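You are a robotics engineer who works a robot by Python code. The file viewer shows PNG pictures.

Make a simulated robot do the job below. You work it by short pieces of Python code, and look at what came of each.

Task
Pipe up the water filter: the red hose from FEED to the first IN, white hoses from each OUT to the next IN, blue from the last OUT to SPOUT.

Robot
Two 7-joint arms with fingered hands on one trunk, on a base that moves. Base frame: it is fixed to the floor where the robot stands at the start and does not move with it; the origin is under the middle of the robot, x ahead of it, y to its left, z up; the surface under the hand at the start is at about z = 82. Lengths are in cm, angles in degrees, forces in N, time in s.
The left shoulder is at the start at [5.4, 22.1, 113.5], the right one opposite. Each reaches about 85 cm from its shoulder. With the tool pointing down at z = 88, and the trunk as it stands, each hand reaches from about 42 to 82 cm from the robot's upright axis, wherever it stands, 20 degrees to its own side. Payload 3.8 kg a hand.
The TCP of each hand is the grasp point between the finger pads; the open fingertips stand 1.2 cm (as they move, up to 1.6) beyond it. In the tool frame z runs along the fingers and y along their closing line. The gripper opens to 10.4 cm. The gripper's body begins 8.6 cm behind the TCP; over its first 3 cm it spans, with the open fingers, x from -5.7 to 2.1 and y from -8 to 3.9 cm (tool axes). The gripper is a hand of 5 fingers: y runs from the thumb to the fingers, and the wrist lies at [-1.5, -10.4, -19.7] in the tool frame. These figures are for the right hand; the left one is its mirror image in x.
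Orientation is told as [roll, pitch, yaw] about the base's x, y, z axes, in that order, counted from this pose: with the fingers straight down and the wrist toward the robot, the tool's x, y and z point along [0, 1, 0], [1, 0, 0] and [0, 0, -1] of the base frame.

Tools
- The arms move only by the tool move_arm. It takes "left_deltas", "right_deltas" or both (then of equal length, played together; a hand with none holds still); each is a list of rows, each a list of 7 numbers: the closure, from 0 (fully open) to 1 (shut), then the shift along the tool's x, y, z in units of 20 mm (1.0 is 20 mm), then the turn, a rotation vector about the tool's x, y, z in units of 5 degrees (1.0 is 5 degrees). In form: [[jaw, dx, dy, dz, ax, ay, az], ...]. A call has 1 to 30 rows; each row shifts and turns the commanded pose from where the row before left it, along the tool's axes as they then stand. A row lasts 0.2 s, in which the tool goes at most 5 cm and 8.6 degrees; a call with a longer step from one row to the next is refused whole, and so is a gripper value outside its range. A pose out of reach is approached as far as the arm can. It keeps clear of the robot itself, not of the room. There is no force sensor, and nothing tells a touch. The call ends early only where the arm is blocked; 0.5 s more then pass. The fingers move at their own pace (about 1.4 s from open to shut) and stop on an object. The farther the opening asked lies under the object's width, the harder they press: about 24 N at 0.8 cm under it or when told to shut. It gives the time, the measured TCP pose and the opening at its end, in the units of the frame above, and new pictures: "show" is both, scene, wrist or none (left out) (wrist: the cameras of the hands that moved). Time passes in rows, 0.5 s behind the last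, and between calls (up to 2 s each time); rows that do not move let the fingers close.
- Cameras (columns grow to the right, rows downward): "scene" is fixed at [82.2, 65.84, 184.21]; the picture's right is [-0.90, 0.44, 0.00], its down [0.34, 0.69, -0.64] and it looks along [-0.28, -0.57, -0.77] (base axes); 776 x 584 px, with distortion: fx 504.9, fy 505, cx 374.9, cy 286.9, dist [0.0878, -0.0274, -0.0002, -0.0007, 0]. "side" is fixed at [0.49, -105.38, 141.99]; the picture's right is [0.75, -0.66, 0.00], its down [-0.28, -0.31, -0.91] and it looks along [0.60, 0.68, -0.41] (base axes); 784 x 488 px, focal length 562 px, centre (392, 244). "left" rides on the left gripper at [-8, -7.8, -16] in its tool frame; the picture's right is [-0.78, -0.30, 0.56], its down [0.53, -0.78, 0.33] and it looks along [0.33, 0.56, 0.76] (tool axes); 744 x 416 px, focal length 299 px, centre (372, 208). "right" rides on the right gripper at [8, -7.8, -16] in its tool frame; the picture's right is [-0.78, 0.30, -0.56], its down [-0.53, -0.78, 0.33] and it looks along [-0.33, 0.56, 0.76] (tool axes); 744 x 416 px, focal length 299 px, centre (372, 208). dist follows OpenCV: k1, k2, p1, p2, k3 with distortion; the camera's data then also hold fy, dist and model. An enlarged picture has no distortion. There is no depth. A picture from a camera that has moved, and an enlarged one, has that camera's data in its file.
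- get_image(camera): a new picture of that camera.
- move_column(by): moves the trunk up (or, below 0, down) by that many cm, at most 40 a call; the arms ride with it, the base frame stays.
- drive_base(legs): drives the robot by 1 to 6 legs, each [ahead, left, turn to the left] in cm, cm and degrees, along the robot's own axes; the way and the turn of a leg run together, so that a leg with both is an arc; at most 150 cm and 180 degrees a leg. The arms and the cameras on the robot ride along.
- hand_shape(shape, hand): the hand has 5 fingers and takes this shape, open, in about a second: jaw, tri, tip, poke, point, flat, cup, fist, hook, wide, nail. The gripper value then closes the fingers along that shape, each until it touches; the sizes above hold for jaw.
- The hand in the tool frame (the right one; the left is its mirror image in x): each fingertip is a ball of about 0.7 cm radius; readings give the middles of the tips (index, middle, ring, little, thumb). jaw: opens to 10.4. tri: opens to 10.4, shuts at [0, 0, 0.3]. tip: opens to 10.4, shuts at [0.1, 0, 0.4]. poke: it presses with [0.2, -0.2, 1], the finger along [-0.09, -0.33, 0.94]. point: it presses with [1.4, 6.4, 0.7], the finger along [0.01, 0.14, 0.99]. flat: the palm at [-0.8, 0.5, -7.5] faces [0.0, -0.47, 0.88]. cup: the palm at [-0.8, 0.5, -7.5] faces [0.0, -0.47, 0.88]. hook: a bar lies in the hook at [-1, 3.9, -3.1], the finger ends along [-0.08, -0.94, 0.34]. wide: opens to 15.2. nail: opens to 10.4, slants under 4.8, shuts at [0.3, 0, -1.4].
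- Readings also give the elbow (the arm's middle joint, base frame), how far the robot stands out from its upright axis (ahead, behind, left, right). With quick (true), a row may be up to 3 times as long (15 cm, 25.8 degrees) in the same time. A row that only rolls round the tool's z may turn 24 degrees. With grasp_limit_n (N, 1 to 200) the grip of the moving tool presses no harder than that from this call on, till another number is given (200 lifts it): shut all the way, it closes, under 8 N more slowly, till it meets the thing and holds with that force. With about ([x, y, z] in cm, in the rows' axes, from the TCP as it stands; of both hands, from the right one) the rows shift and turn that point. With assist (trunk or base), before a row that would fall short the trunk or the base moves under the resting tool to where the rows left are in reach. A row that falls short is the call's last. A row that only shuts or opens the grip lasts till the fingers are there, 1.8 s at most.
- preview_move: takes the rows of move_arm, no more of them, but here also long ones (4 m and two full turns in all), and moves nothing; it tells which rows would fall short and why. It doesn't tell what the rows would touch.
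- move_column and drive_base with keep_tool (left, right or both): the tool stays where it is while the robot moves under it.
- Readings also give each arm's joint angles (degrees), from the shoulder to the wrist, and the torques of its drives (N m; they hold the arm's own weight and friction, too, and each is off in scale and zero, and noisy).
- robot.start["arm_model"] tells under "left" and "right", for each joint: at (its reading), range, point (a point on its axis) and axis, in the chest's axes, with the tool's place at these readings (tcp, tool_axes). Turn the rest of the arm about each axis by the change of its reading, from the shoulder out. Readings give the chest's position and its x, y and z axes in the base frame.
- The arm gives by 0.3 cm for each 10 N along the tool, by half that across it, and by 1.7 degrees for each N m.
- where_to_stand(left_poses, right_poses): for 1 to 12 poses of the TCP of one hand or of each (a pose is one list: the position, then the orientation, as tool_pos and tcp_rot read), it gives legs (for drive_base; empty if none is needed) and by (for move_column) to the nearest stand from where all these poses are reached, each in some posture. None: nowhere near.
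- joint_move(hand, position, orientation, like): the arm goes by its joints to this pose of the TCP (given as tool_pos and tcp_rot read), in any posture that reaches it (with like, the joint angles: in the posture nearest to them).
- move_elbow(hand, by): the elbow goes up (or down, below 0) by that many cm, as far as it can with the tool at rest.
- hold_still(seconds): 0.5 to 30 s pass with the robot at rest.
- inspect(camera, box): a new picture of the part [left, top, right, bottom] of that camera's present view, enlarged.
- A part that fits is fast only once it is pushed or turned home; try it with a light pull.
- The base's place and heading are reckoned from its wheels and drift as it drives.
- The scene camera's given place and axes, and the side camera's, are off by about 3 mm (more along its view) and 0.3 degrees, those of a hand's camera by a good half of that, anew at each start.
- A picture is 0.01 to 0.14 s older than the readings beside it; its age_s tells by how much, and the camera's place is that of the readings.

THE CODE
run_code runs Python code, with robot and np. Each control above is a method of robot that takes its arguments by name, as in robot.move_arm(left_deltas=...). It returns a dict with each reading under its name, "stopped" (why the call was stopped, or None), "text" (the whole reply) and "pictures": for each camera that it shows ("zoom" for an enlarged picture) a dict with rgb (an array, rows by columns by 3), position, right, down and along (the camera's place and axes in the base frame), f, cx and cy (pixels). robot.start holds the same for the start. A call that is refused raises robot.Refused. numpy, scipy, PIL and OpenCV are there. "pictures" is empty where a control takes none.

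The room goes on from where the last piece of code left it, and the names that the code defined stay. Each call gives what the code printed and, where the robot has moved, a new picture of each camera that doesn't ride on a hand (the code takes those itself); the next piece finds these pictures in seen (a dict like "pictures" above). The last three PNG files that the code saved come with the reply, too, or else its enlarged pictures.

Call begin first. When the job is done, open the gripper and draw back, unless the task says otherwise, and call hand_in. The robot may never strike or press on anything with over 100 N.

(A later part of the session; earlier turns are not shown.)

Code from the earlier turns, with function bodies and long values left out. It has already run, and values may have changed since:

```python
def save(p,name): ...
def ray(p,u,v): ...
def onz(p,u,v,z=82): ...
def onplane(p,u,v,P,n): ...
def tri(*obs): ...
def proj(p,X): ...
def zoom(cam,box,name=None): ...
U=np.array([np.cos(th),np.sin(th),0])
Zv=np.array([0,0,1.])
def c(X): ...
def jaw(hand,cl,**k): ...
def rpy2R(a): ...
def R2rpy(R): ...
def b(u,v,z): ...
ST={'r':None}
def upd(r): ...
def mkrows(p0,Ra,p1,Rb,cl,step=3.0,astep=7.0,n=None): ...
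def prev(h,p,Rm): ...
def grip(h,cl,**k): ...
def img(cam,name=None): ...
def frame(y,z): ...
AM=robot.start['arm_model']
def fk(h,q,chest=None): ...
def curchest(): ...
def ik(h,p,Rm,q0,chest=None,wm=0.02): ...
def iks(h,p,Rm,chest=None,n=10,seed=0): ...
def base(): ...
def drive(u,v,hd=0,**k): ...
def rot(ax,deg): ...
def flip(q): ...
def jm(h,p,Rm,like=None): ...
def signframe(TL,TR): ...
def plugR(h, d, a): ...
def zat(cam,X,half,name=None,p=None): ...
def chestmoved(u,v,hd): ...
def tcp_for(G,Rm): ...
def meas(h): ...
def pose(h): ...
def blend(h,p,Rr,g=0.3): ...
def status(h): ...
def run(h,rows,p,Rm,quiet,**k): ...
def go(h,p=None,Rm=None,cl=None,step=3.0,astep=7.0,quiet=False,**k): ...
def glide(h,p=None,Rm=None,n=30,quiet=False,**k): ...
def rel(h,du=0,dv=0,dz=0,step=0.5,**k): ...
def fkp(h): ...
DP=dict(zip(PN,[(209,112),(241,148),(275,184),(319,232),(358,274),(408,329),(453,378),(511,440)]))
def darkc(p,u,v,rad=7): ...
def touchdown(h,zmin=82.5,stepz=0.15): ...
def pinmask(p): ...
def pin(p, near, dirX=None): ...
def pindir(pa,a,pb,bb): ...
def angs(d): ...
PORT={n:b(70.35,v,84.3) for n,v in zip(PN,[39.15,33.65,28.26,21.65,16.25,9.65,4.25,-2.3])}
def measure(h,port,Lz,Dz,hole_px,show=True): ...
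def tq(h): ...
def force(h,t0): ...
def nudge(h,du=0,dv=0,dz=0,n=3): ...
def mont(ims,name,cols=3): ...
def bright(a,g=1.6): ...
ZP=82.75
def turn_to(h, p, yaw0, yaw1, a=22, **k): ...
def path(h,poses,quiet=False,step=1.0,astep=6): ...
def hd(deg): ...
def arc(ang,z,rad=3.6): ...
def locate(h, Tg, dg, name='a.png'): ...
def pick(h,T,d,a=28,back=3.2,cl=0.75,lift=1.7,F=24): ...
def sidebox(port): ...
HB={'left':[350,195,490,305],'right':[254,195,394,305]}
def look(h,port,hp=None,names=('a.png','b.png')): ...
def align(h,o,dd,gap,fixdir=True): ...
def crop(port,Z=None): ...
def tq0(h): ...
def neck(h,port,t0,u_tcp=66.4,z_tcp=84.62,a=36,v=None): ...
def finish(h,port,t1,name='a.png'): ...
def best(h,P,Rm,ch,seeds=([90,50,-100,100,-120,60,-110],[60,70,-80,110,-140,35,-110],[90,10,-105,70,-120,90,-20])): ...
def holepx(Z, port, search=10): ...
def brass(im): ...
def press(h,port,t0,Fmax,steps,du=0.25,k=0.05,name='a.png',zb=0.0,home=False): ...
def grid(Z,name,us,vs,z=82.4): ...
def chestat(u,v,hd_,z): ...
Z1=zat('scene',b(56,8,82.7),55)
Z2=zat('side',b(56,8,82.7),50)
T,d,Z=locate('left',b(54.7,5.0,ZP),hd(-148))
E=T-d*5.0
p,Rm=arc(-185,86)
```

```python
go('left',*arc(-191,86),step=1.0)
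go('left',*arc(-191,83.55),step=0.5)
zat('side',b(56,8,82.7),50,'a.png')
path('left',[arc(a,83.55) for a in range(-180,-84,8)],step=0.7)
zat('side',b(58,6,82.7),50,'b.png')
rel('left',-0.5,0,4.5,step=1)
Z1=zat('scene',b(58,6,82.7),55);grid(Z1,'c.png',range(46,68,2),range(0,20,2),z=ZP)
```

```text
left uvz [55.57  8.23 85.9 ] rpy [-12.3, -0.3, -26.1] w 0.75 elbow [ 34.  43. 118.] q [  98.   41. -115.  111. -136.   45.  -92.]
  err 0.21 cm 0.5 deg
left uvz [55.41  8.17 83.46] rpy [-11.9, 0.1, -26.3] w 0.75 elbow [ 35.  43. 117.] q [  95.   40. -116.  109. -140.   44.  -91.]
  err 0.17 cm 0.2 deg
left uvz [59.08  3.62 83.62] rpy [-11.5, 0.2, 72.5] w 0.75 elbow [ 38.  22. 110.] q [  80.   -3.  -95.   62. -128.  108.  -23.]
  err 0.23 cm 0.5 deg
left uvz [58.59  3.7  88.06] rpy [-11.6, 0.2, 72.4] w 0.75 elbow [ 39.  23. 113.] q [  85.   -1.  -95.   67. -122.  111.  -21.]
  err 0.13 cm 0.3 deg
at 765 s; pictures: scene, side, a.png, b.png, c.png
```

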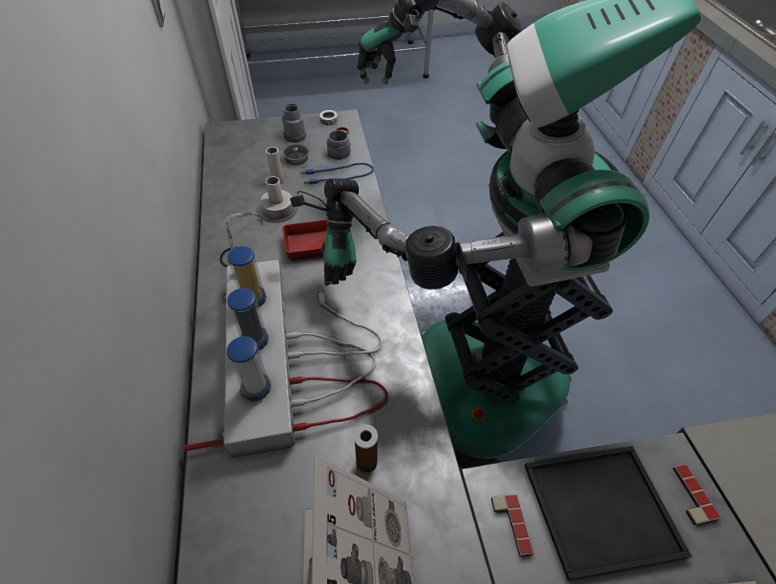

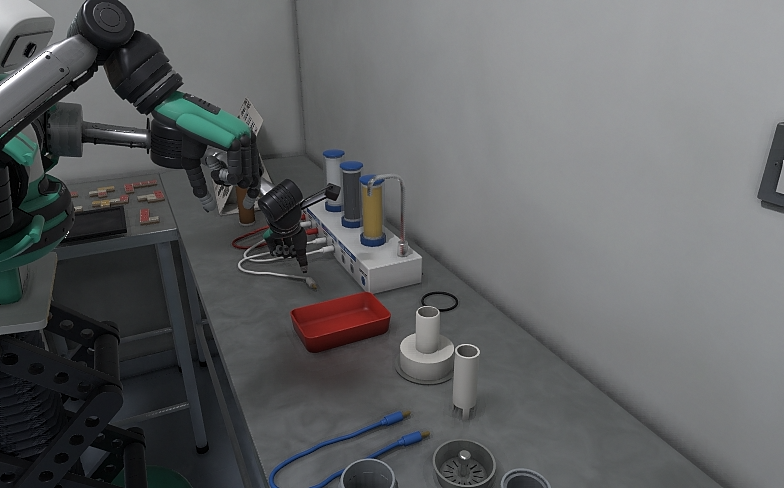

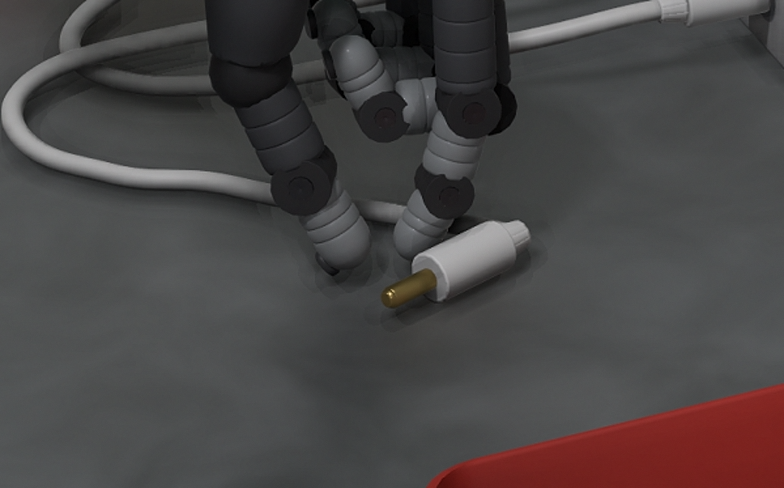

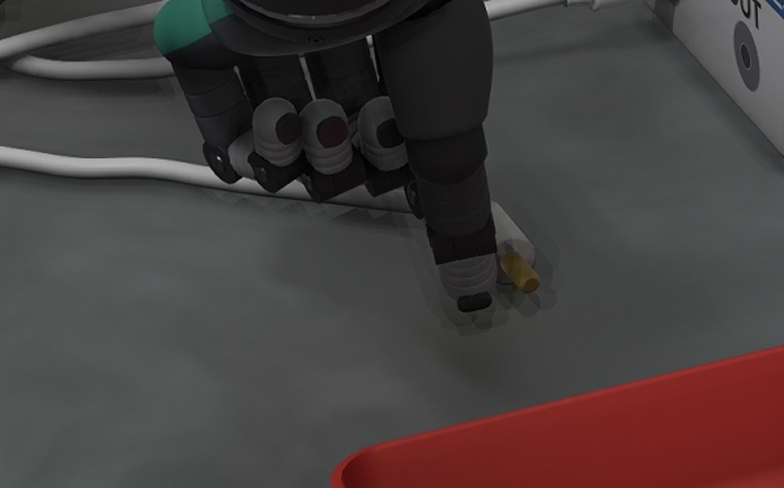

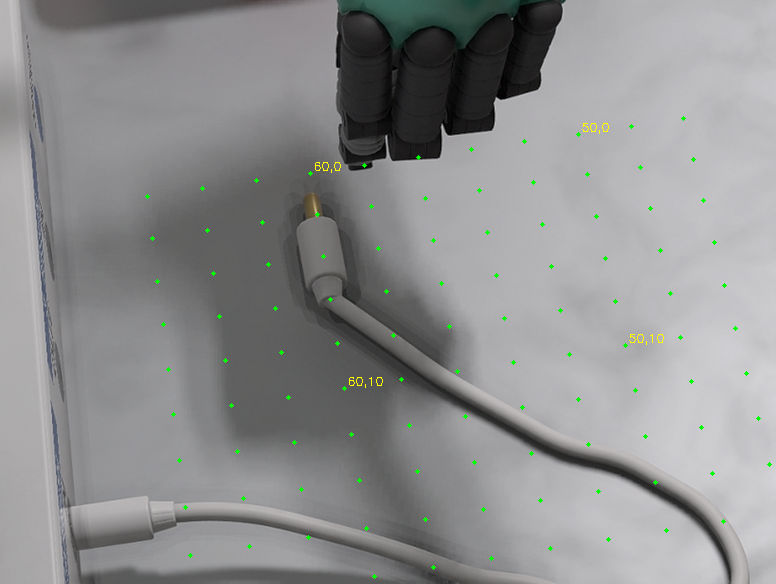

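```python
A=30
T=b(60.4,1.9,ZP);d=hd(-88);Rm=plugR('left',d,A)
grip('left',0.72,grasp_limit_n=200)
turn_to('left',tcp_for(T-d*3.2,Rm)+Zv*4.5,2,-88,a=A)
T,d,Z=locate('left',T,d)
```

```text
left width 2.96 [[-0.05, 2.07, 0.38], [0.89, -0.28, -4.75], [2.56, -0.7, -5.42], [3.63, -0.87, -6.18], [0.05, -2.19, 0.34]]
left uvz [60.4   5.26 87.56] rpy [-30.0, -0.2, -13.3] w 2.99 elbow [ 35.  42. 119.] q [ 101.   37. -120.  103. -143.   33.  -65.]
  err 0.12 cm 0.2 deg
tip [60.46  2.29 82.75] heading -87.8 pin len 1.49
at 770 s; pictures: scene, side, a.png
```

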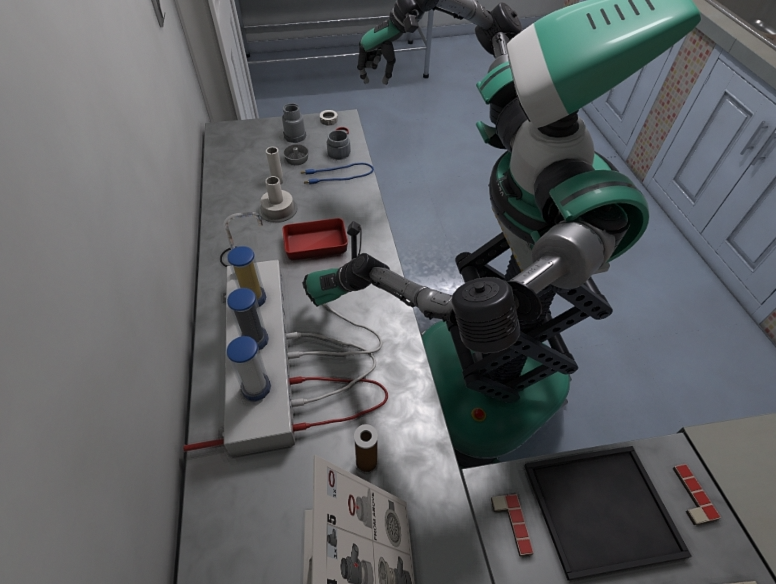

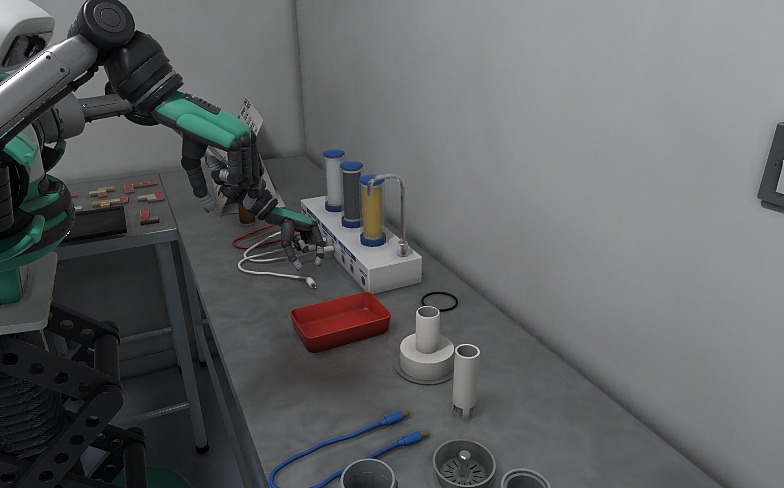

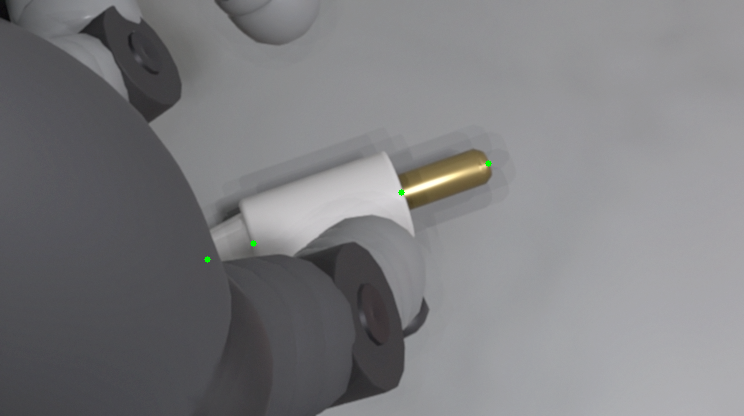

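```python
d=hd(-90)
print(AM['left']['range'])
for P,a in [(b(64.5,4.45,84.85),30),(b(68.3,4.3,84.55),36)]:
    print(best('left',P,plugR('left',U,a),None))
pick('left',T,d,A,lift=2)
zoom('left',HB['left'],'a.png');zat('side',b(60,5,84),40,'b.png')
```

```text
[[-66.0, 170.0], [-23.0, 147.0], [-147.0, 147.0], [2.0, 144.0], [-164.0, 164.0], [-115.0, 115.0], [-172.0, 172.0]]
([90, -7, -115, 59, -120, 94, -7], 16)
([86, -10, -113, 48, -128, 90, -9], 13)
  cmd 83.65 meas 83.74 fk 83.71 tq 22.6
  cmd 83.50 meas 83.49 fk 83.48 tq 22.4
  cmd 83.35 meas 83.40 fk 83.32 tq 22.4
  cmd 83.20 meas 83.22 fk 83.28 tq 21.5
  cmd 83.05 meas 83.24 fk 83.33 tq 17.6
left width 0.9 [[0.0, 1.3, 0.39], [0.84, -0.42, -5.37], [2.44, -0.8, -6.14], [3.59, -0.74, -6.59], [-0.2, -1.31, 0.28]]
left width 0.85 [[-0.08, 1.09, 0.4], [0.83, -0.38, -5.89], [2.51, -0.58, -6.53], [3.69, -0.59, -7.0], [-0.08, -1.23, 0.3]]
left uvz [60.5   5.66 85.2 ] rpy [-29.8, -0.2, -15.3] w 0.95 elbow [ 35.  41. 118.] q [  99.   36. -121.  101. -145.   29.  -65.]
  err 0.04 cm 0.2 deg
  tq [13.87, -1.83, 8.19, -0.38, -0.33, -0.04, 0.06] tips [-0.08, 1.09, 0.4] [-0.19, -1.4, 0.28] w 0.95
at 779 s; pictures: scene, side, a.png, b.png
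```

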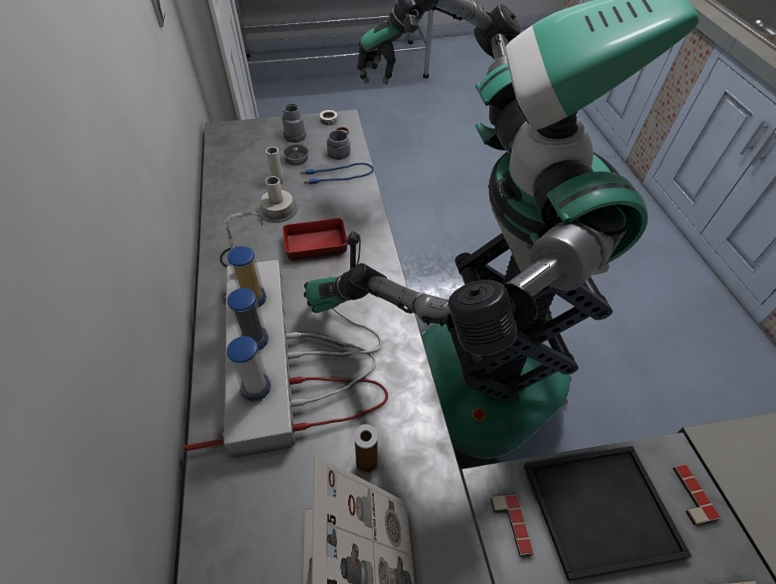

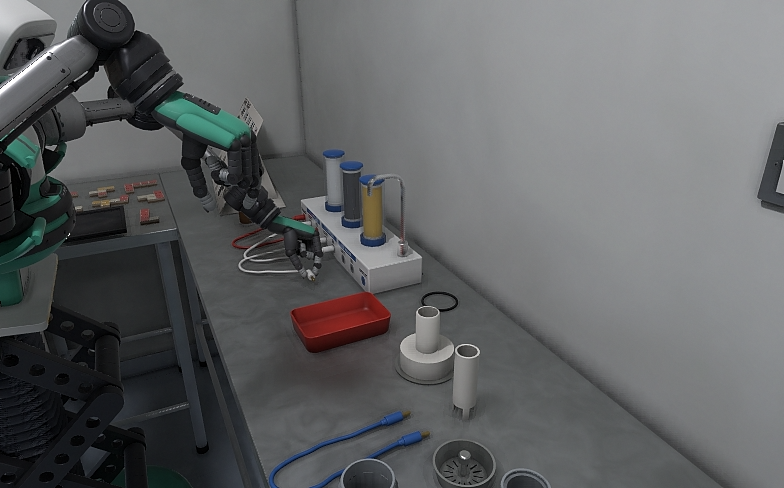

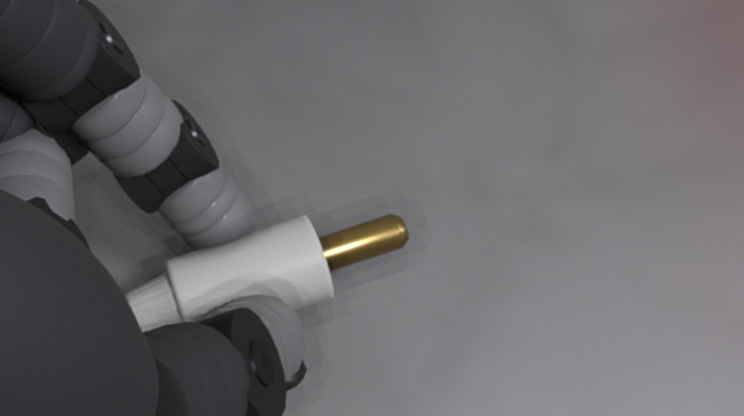

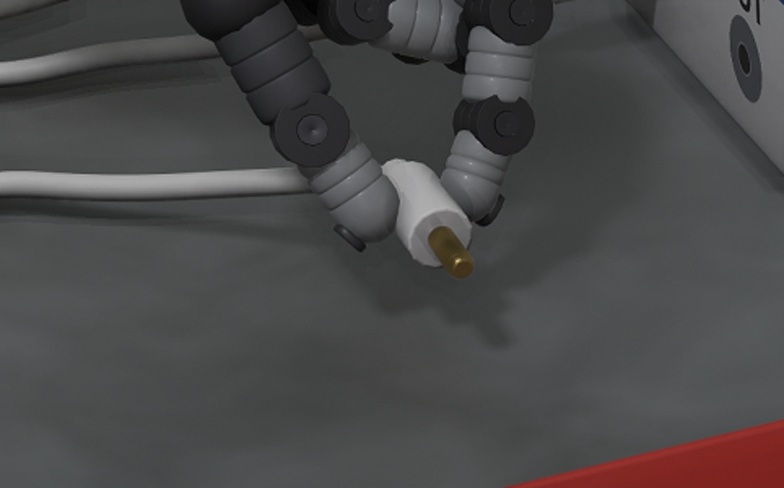

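```python
port='IN3'
glide('left',PORT[port]-b(3.3,-0.2,-0.55)-U*2.5,plugR('left',U,A),n=24)
o,dd,H=look('left',port)
img('side','c.png')
```

```text
left uvz [64.43  4.41 84.8 ] rpy [-29.7, 0.2, 74.6] w 0.78 elbow [ 38.  21. 110.] q [  82.   -3. -101.   61. -136.  101.  -12.]
  err 0.13 cm 0.4 deg
tip [68.05  4.02 84.16] [0.1, 0.1] hole [70.13  4.1  84.39] [0.07, 0.07] hole-tip [2.09 0.08 0.23] yaw,pitch [-0.5 -0.3] px [410. 224.] [308. 248.]
at 784 s; pictures: scene, side, a.png, b.png, c.png
```

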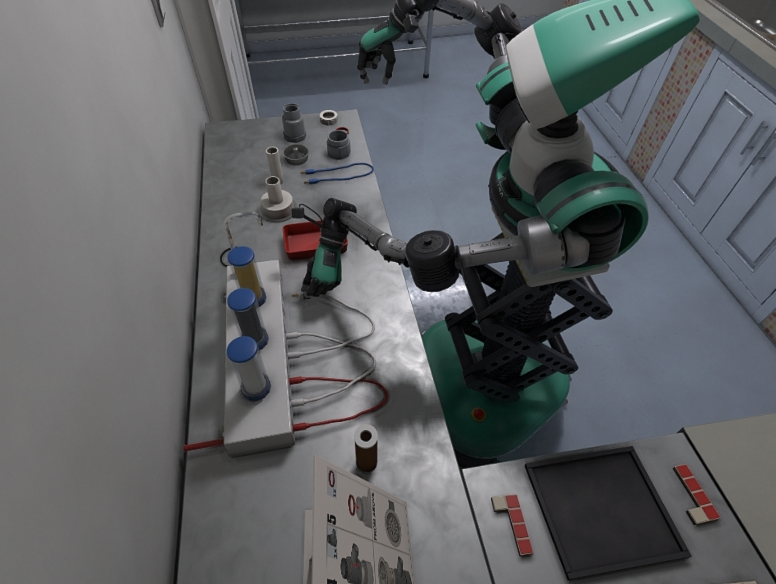

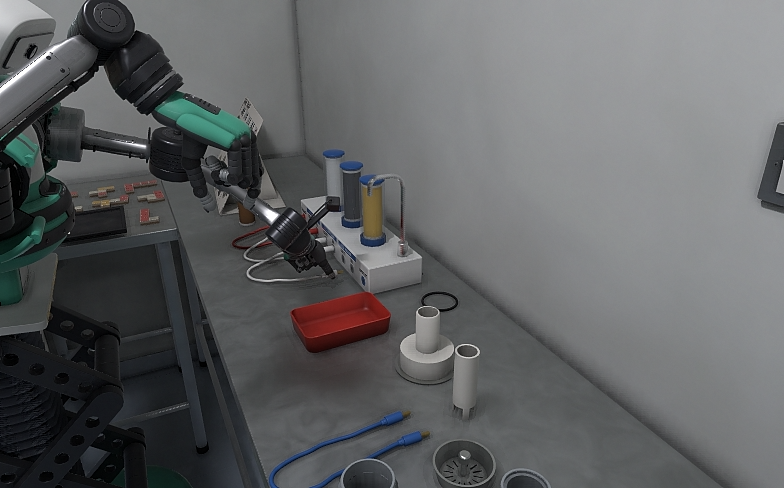

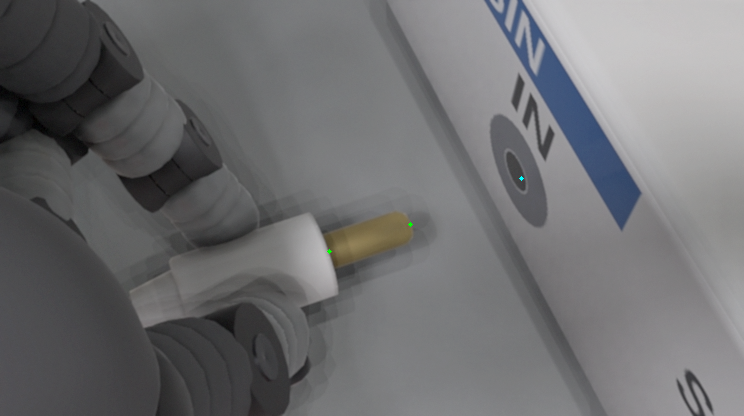

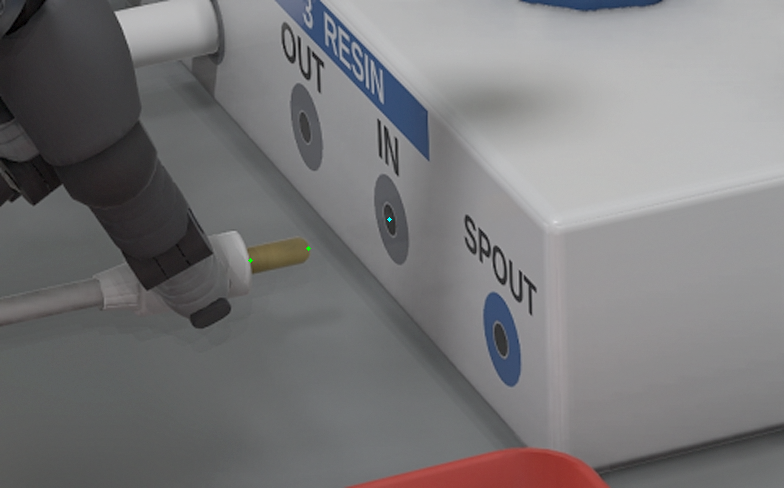

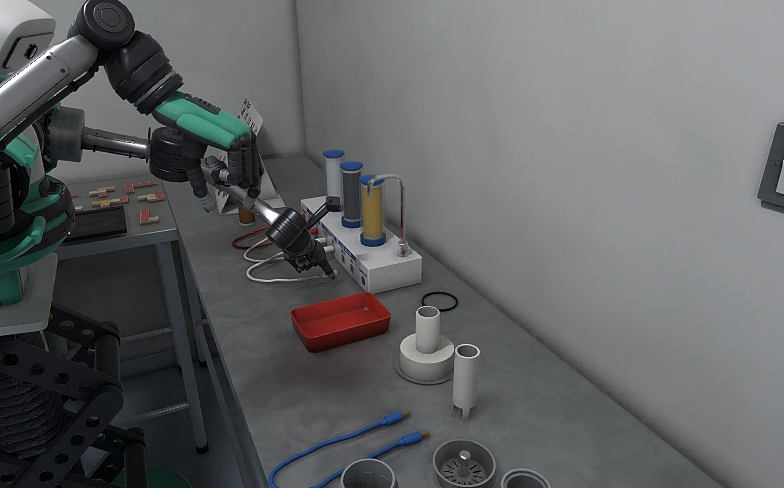

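```python
o,dd,H=look('left',port,(517,171));PORT[port]=H
align('left',o,dd,0.6)
o,dd,H=look('left',port)
```

```text
tip [68.05  4.02 84.16] [0.1, 0.1] hole [70.19  4.29 84.29] [0.09, 0.09] hole-tip [2.14 0.27 0.13] yaw,pitch [-0.5 -0.2] px [410. 224.] [308. 248.]
tip [69.65  4.14 84.39] [0.1, 0.1] hole [70.15  4.28 84.31] [0.12, 0.12] hole-tip [ 0.5   0.14 -0.09] yaw,pitch [-0.1  0.7] px [409. 224.] [380. 223.]
at 785 s; pictures: scene, side, a.png, b.png
```

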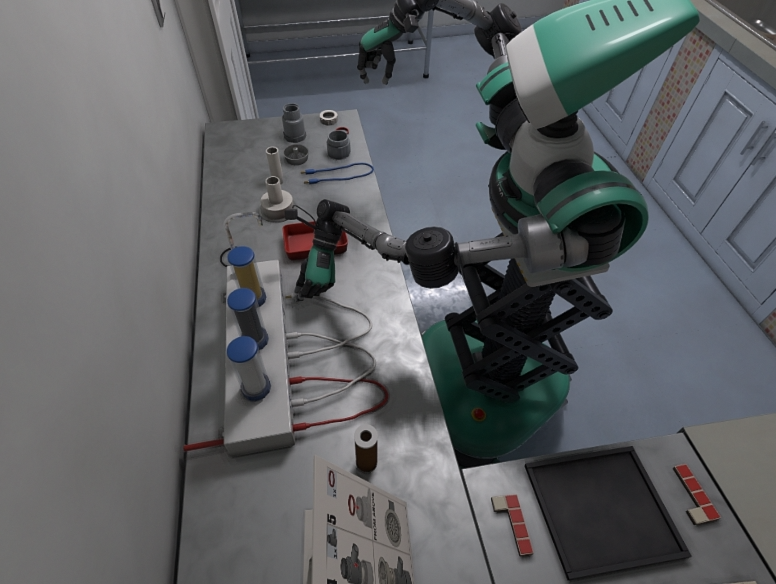

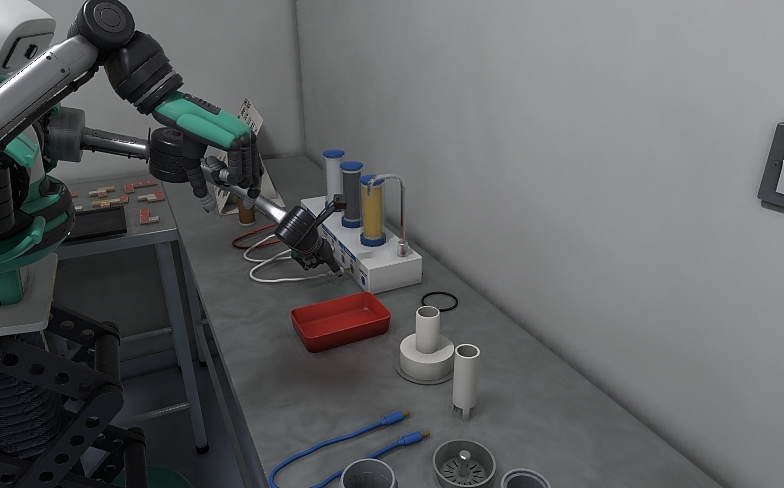

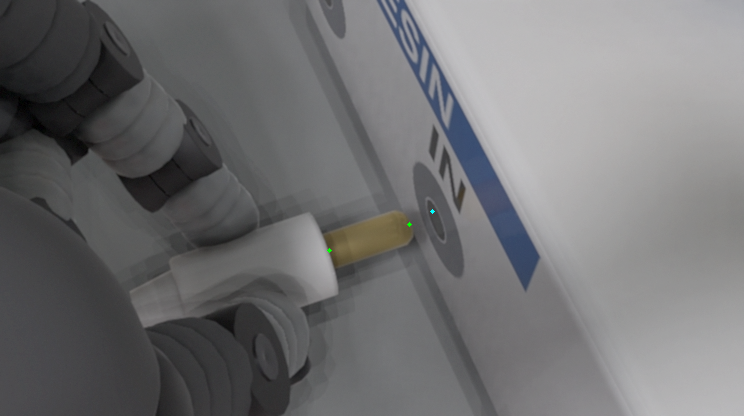

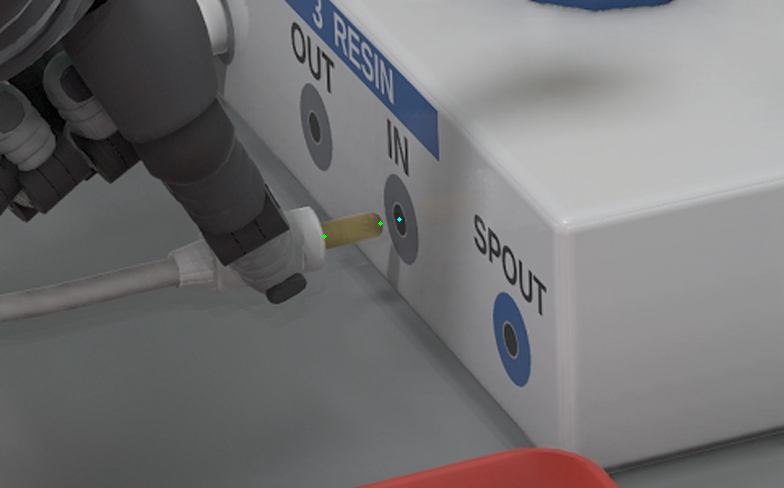

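```python
o,dd,H=look('left',port,(436,219));PORT[port]=H
align('left',o,dd,0.25,fixdir=False)
t0=tq0('left');press('left',port,t0,7.5,7)
zoom('left',HB['left'],'b.png');zoom('side',[300,160,420,260],'c.png')
```

```text
tip [69.65  4.14 84.39] [0.1, 0.1] hole [70.1   4.08 84.41] [0.09, 0.09] hole-tip [ 0.45 -0.06  0.02] yaw,pitch [-0.1  0.8] px [409. 224.] [380. 223.]
0 [66.45  4.58 84.95] F [ 0.  -0.3  0.5] [-0.08, 1.09, 0.4] [-0.16, -1.2, 0.28] brass 2295
1 [66.7   4.64 84.95] F [-0.1  0.8  0.1] [-0.08, 1.09, 0.4] [-0.16, -1.2, 0.28] brass 2970
2 [66.94  4.59 84.98] F [ 0.4  0.5 -0.2] [-0.08, 1.09, 0.4] [-0.16, -1.2, 0.28] brass 2958
3 [67.11  4.51 85.09] F [ 1.9 -0.5  0.5] [-0.08, 1.09, 0.4] [-0.05, -1.11, 0.26] brass 2623
4 [67.42  4.6  85.23] F [ 3.   0.3 -0.7] [-0.06, 0.95, 0.39] [-0.05, -1.11, 0.26] brass 2227
5 [67.71  4.58 85.29] F [ 3.8 -0.8 -0.8] [-0.06, 0.95, 0.39] [-0.05, -1.11, 0.26] brass 1490
at 790 s; pictures: scene, side, a.png, b.png, c.png
```

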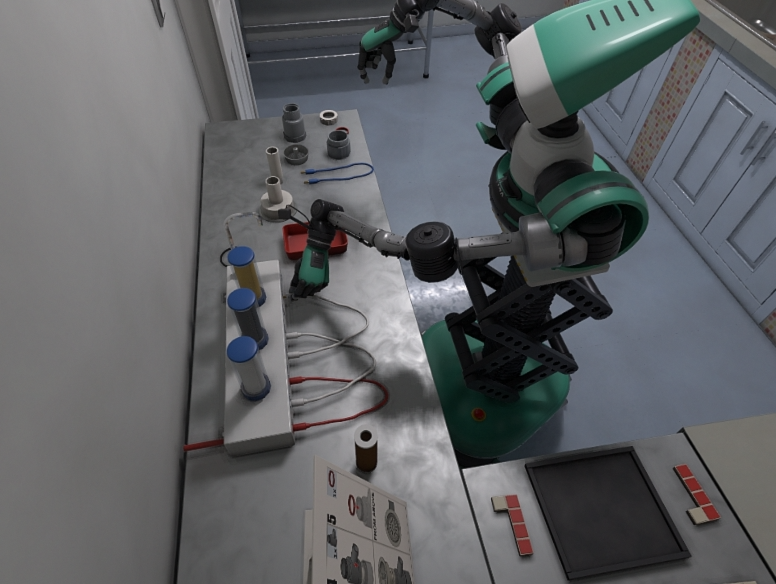

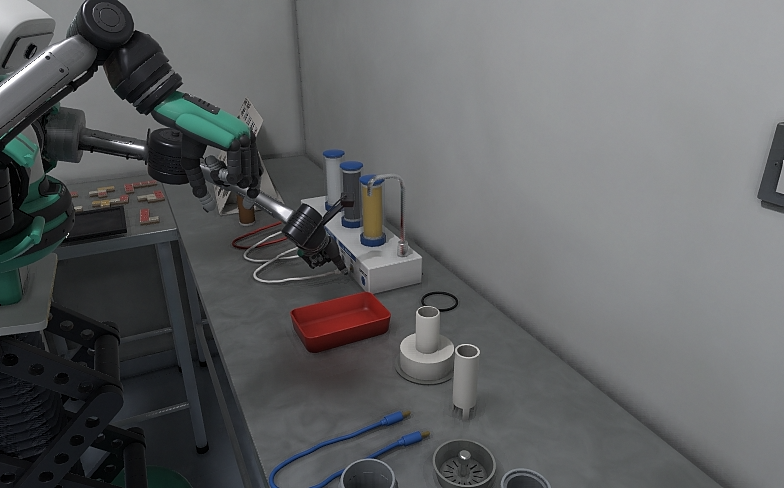

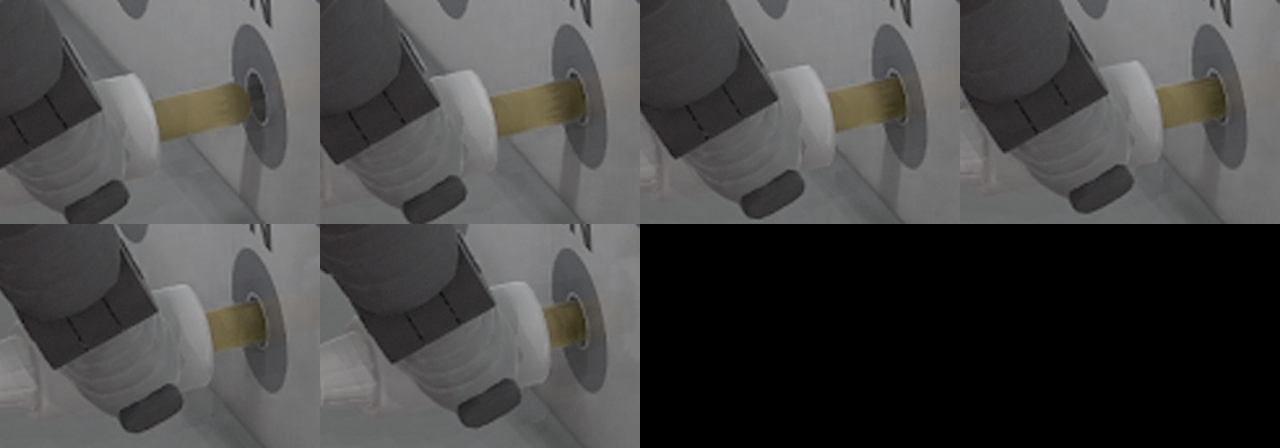

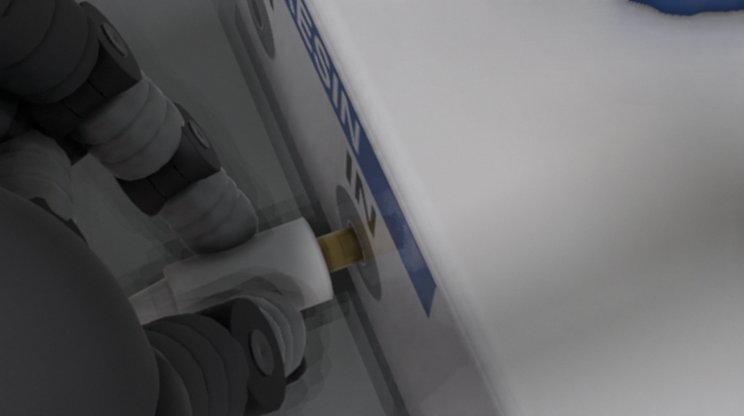

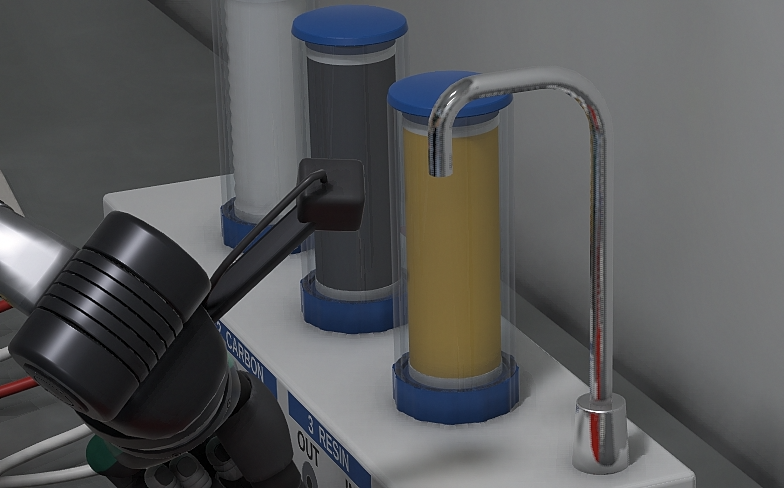

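```python
t1=neck('left',port,t0,u_tcp=65.7,z_tcp=84.55,v=4.45)
zoom('left',HB['left'],'b.png')
press('left',port,t1,22,9,du=0.3,zb=0,home=True)
zoom('left',HB['left'],'c.png')
```

```text
left width 2.44 [[-0.04, 1.81, 0.36], [0.91, -0.36, -4.8], [2.52, -0.67, -5.58], [3.7, -0.72, -6.37], [-0.03, -1.92, 0.31]]
left uvz [65.56  4.58 84.57] rpy [-35.9, -0.3, 75.0] w 2.46 elbow [ 38.  22. 109.] q [  79.   -3.  -99.   60. -144.  101.   -9.]
  err 0.20 cm 0.5 deg
left width 0.06 [[0.0, 0.7, 0.48], [1.0, -0.45, -5.32], [2.49, -0.68, -6.05], [3.55, -0.8, -6.76], [0.08, -1.06, 0.35]]
side load [ 1.47 -1.77 -0.24]
0 [65.62  4.49 84.77] F [ 6.5 -2.4 -1.4] [-0.23, 0.64, 0.35] [-0.03, -1.11, 0.23] brass 1093
1 [65.67  4.56 84.83] F [11.2 -1.5 -0.4] [-0.13, 0.52, 0.39] [-0.03, -1.04, 0.45] brass 1018
2 [65.71  4.67 84.76] F [19.3 -2.  -1.6] [-0.13, 0.52, 0.39] [-0.03, -1.04, 0.45] brass 942
3 [66.14  4.73 84.87] F [13.7 -2.5 -2.6] [-0.07, 0.57, 0.52] [0.61, -1.06, 0.26] brass 1055
4 [66.3   4.75 85.02] F [17.1 -2.8 -2.5] [-0.16, 0.62, 0.53] [0.58, -1.11, 0.38] brass 609
5 [66.7   4.79 85.13] F [15.3 -1.4 -1.5] [-0.16, 0.62, 0.53] [0.61, -1.13, 0.25] brass 0
6 [66.91  4.92 85.24] F [19.6 -0.4 -1.9] [-0.16, 0.62, 0.53] [0.61, -1.13, 0.25] brass 0
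at 802 s; pictures: scene, side, b.png, a.png, c.png
```

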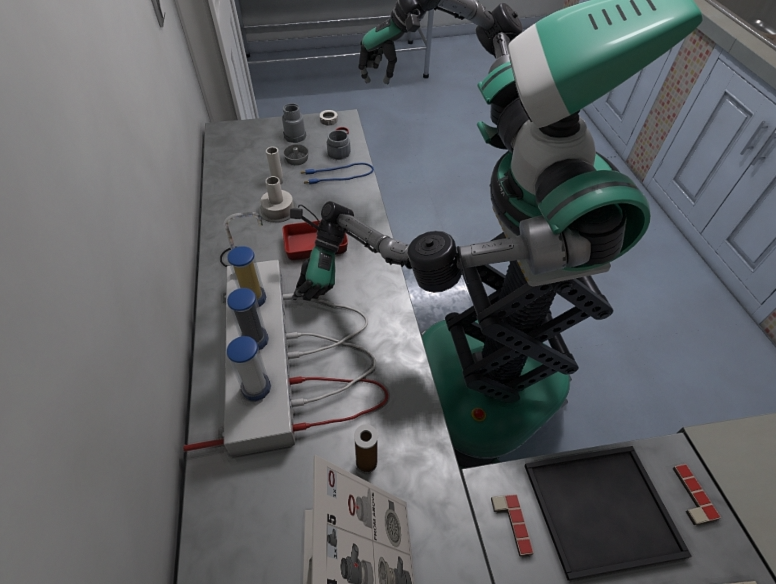

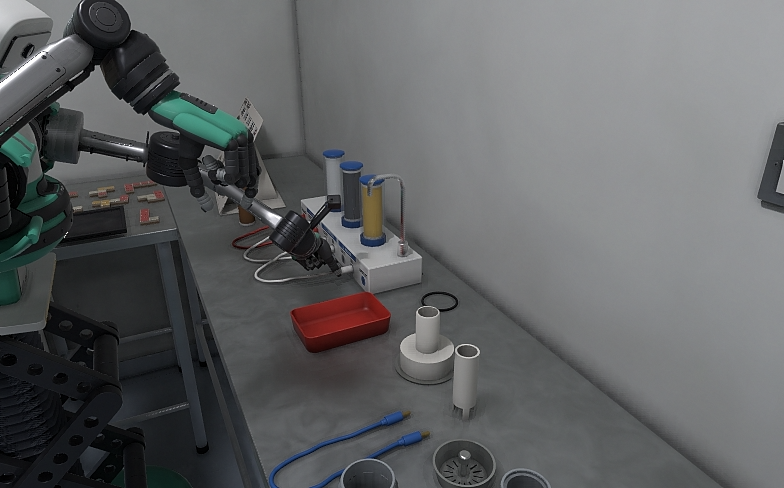

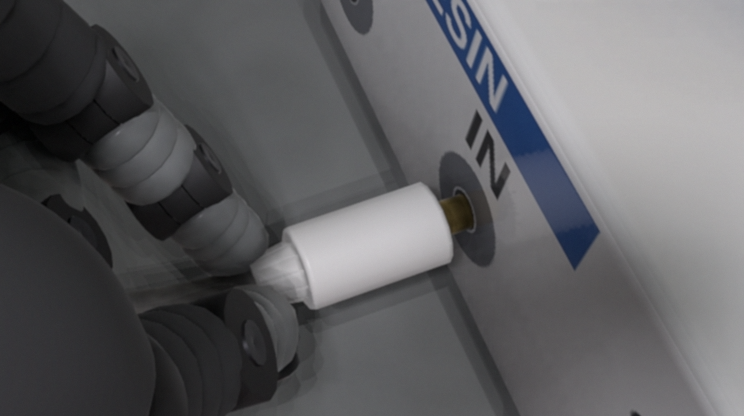

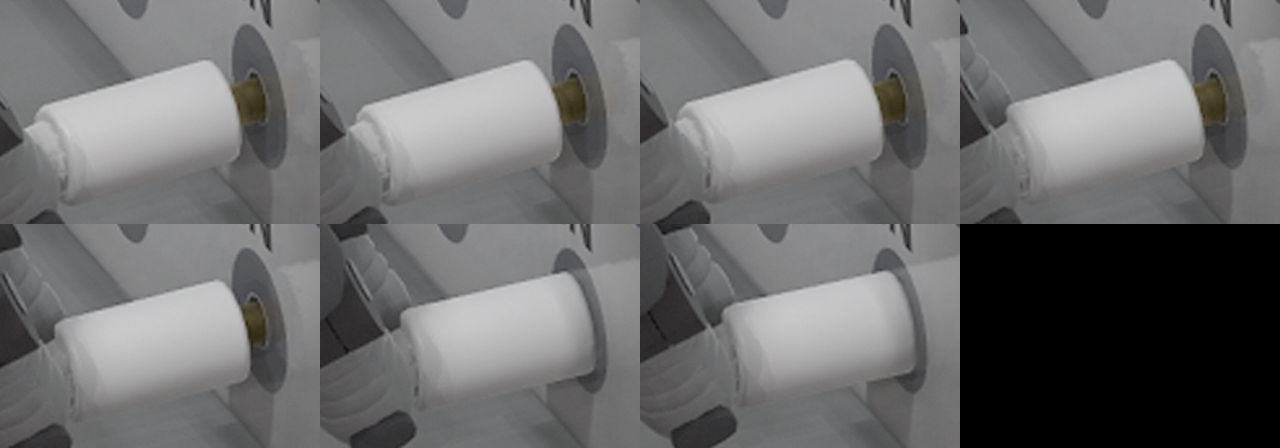

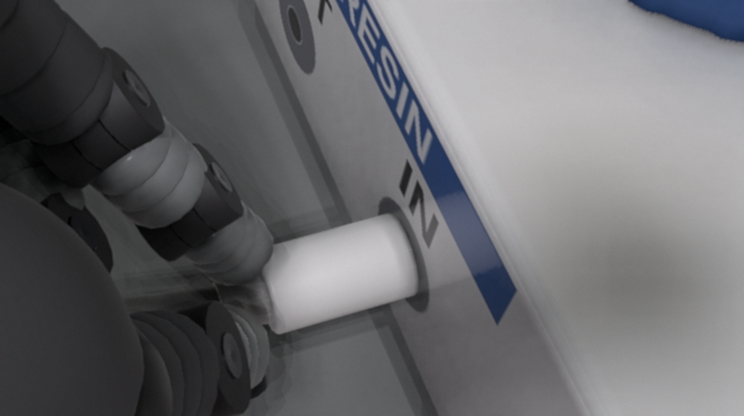

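```python
finish('left',port,t1)
go('left',b(56,8,95),step=2)
Z1=zat('scene',b(52,-35,82.7),90);grid(Z1,'b.png',range(36,72,2),range(-56,-8,2),z=ZP)
Z2=zoom('side',[230,270,560,487]);grid(Z2,'c.png',range(36,72,2),range(-56,-8,2),z=ZP)
```

```text
pull [ 7.6  0.9 -2.5]
 pull [-0.1  1.6 -2. ]
 pull [-1.9  1.7 -1.5]
 pull [-3.1  1.6 -1.5]
 push [10.3  0.9 -3.4]
 rest [-1.1  2.1 -1.8]
left width 2.65 [[-0.06, 1.87, 0.38], [0.95, -0.5, -4.69], [2.52, -0.7, -5.54], [3.59, -0.85, -6.18], [0.02, -2.09, 0.22]]
left uvz [56.23  8.11 94.99] rpy [-36.1, 0.0, 74.8] w 2.62 elbow [ 39.  28. 122.] q [ 105.    9. -112.   99. -115.  108.   11.]
  err 0.26 cm 0.3 deg
at 811 s; pictures: scene, side, a.png, b.png, c.png
```

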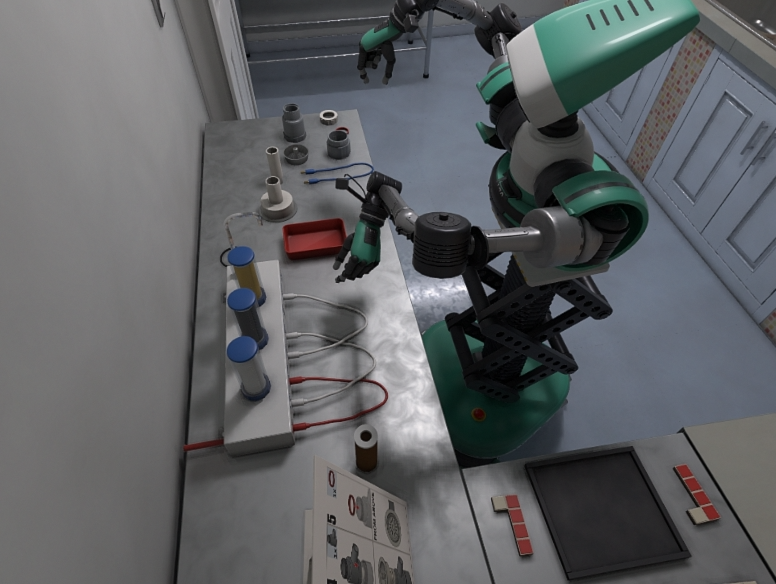

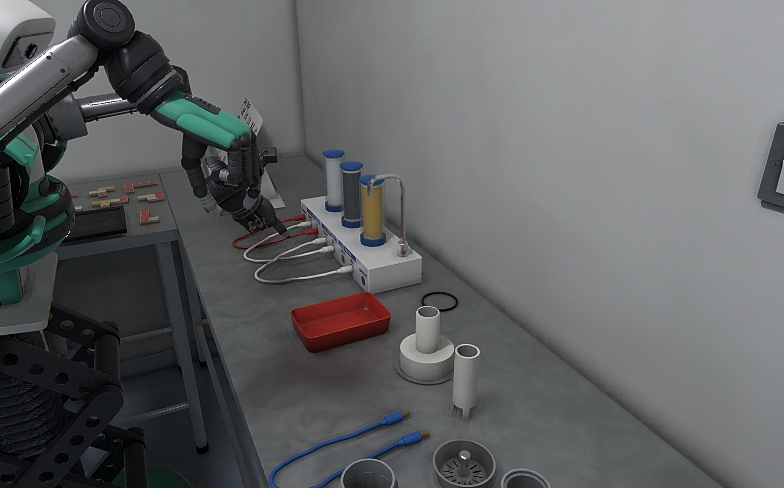

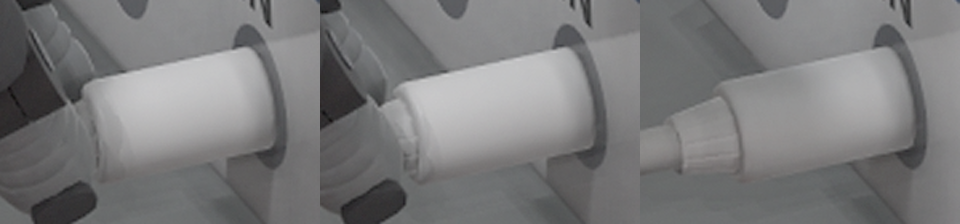

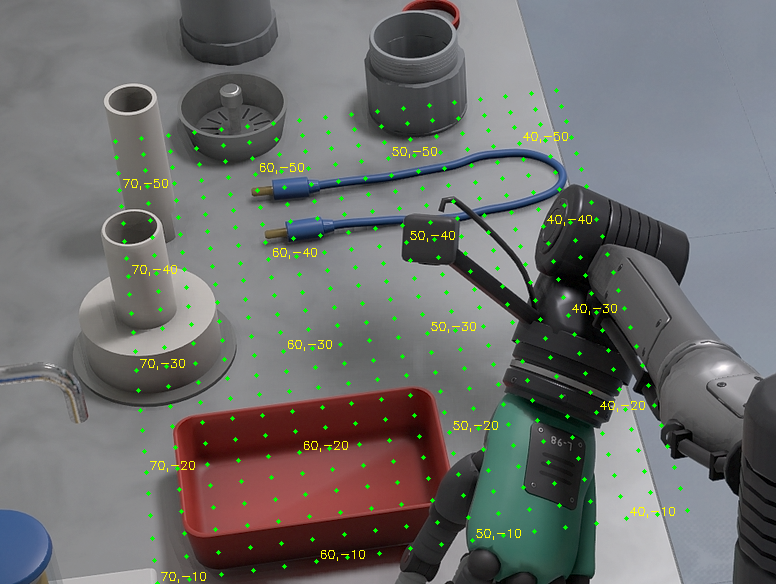

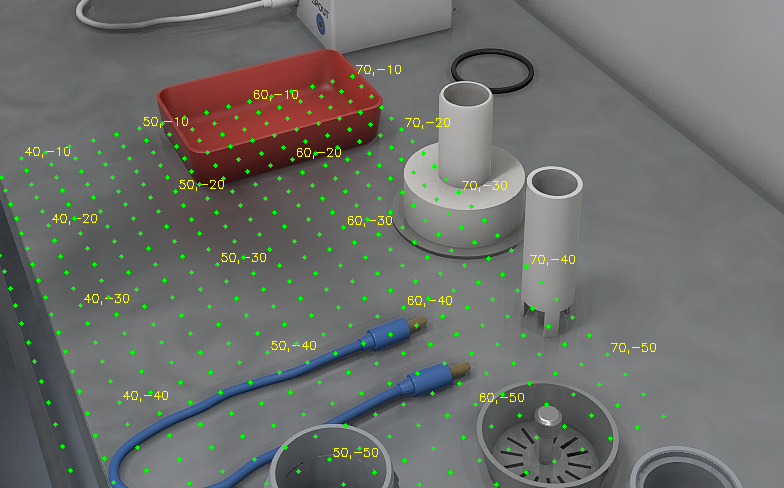

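```python
turn_to('left',b(46,28,108),0,-70,a=10)
Z1=zat('scene',b(46,-46,82.7),50);grid(Z1,'a.png',range(32,64,2),range(-56,-34,2),z=82.35)
status('right');print(ST['r']['stands out'])
```

```text
left uvz [ 45.84  27.98 108.14] rpy [-10.3, -0.1, 4.1] w 2.62 elbow [ 15.  55. 121.] q [ 143.   84. -116.  142. -106.   82.  -99.]
  err 0.22 cm 0.6 deg
right uvz [ 39.81 -33.83 117.96] rpy [0.0, 0.2, -31.6] w 3.01 elbow [  5. -46. 121.] q [  87.  105.  -41.  131.  -87.   92. -136.]
[44.2, 37.4, 57.7, 58.0]
at 814 s; pictures: scene, side, a.png
```

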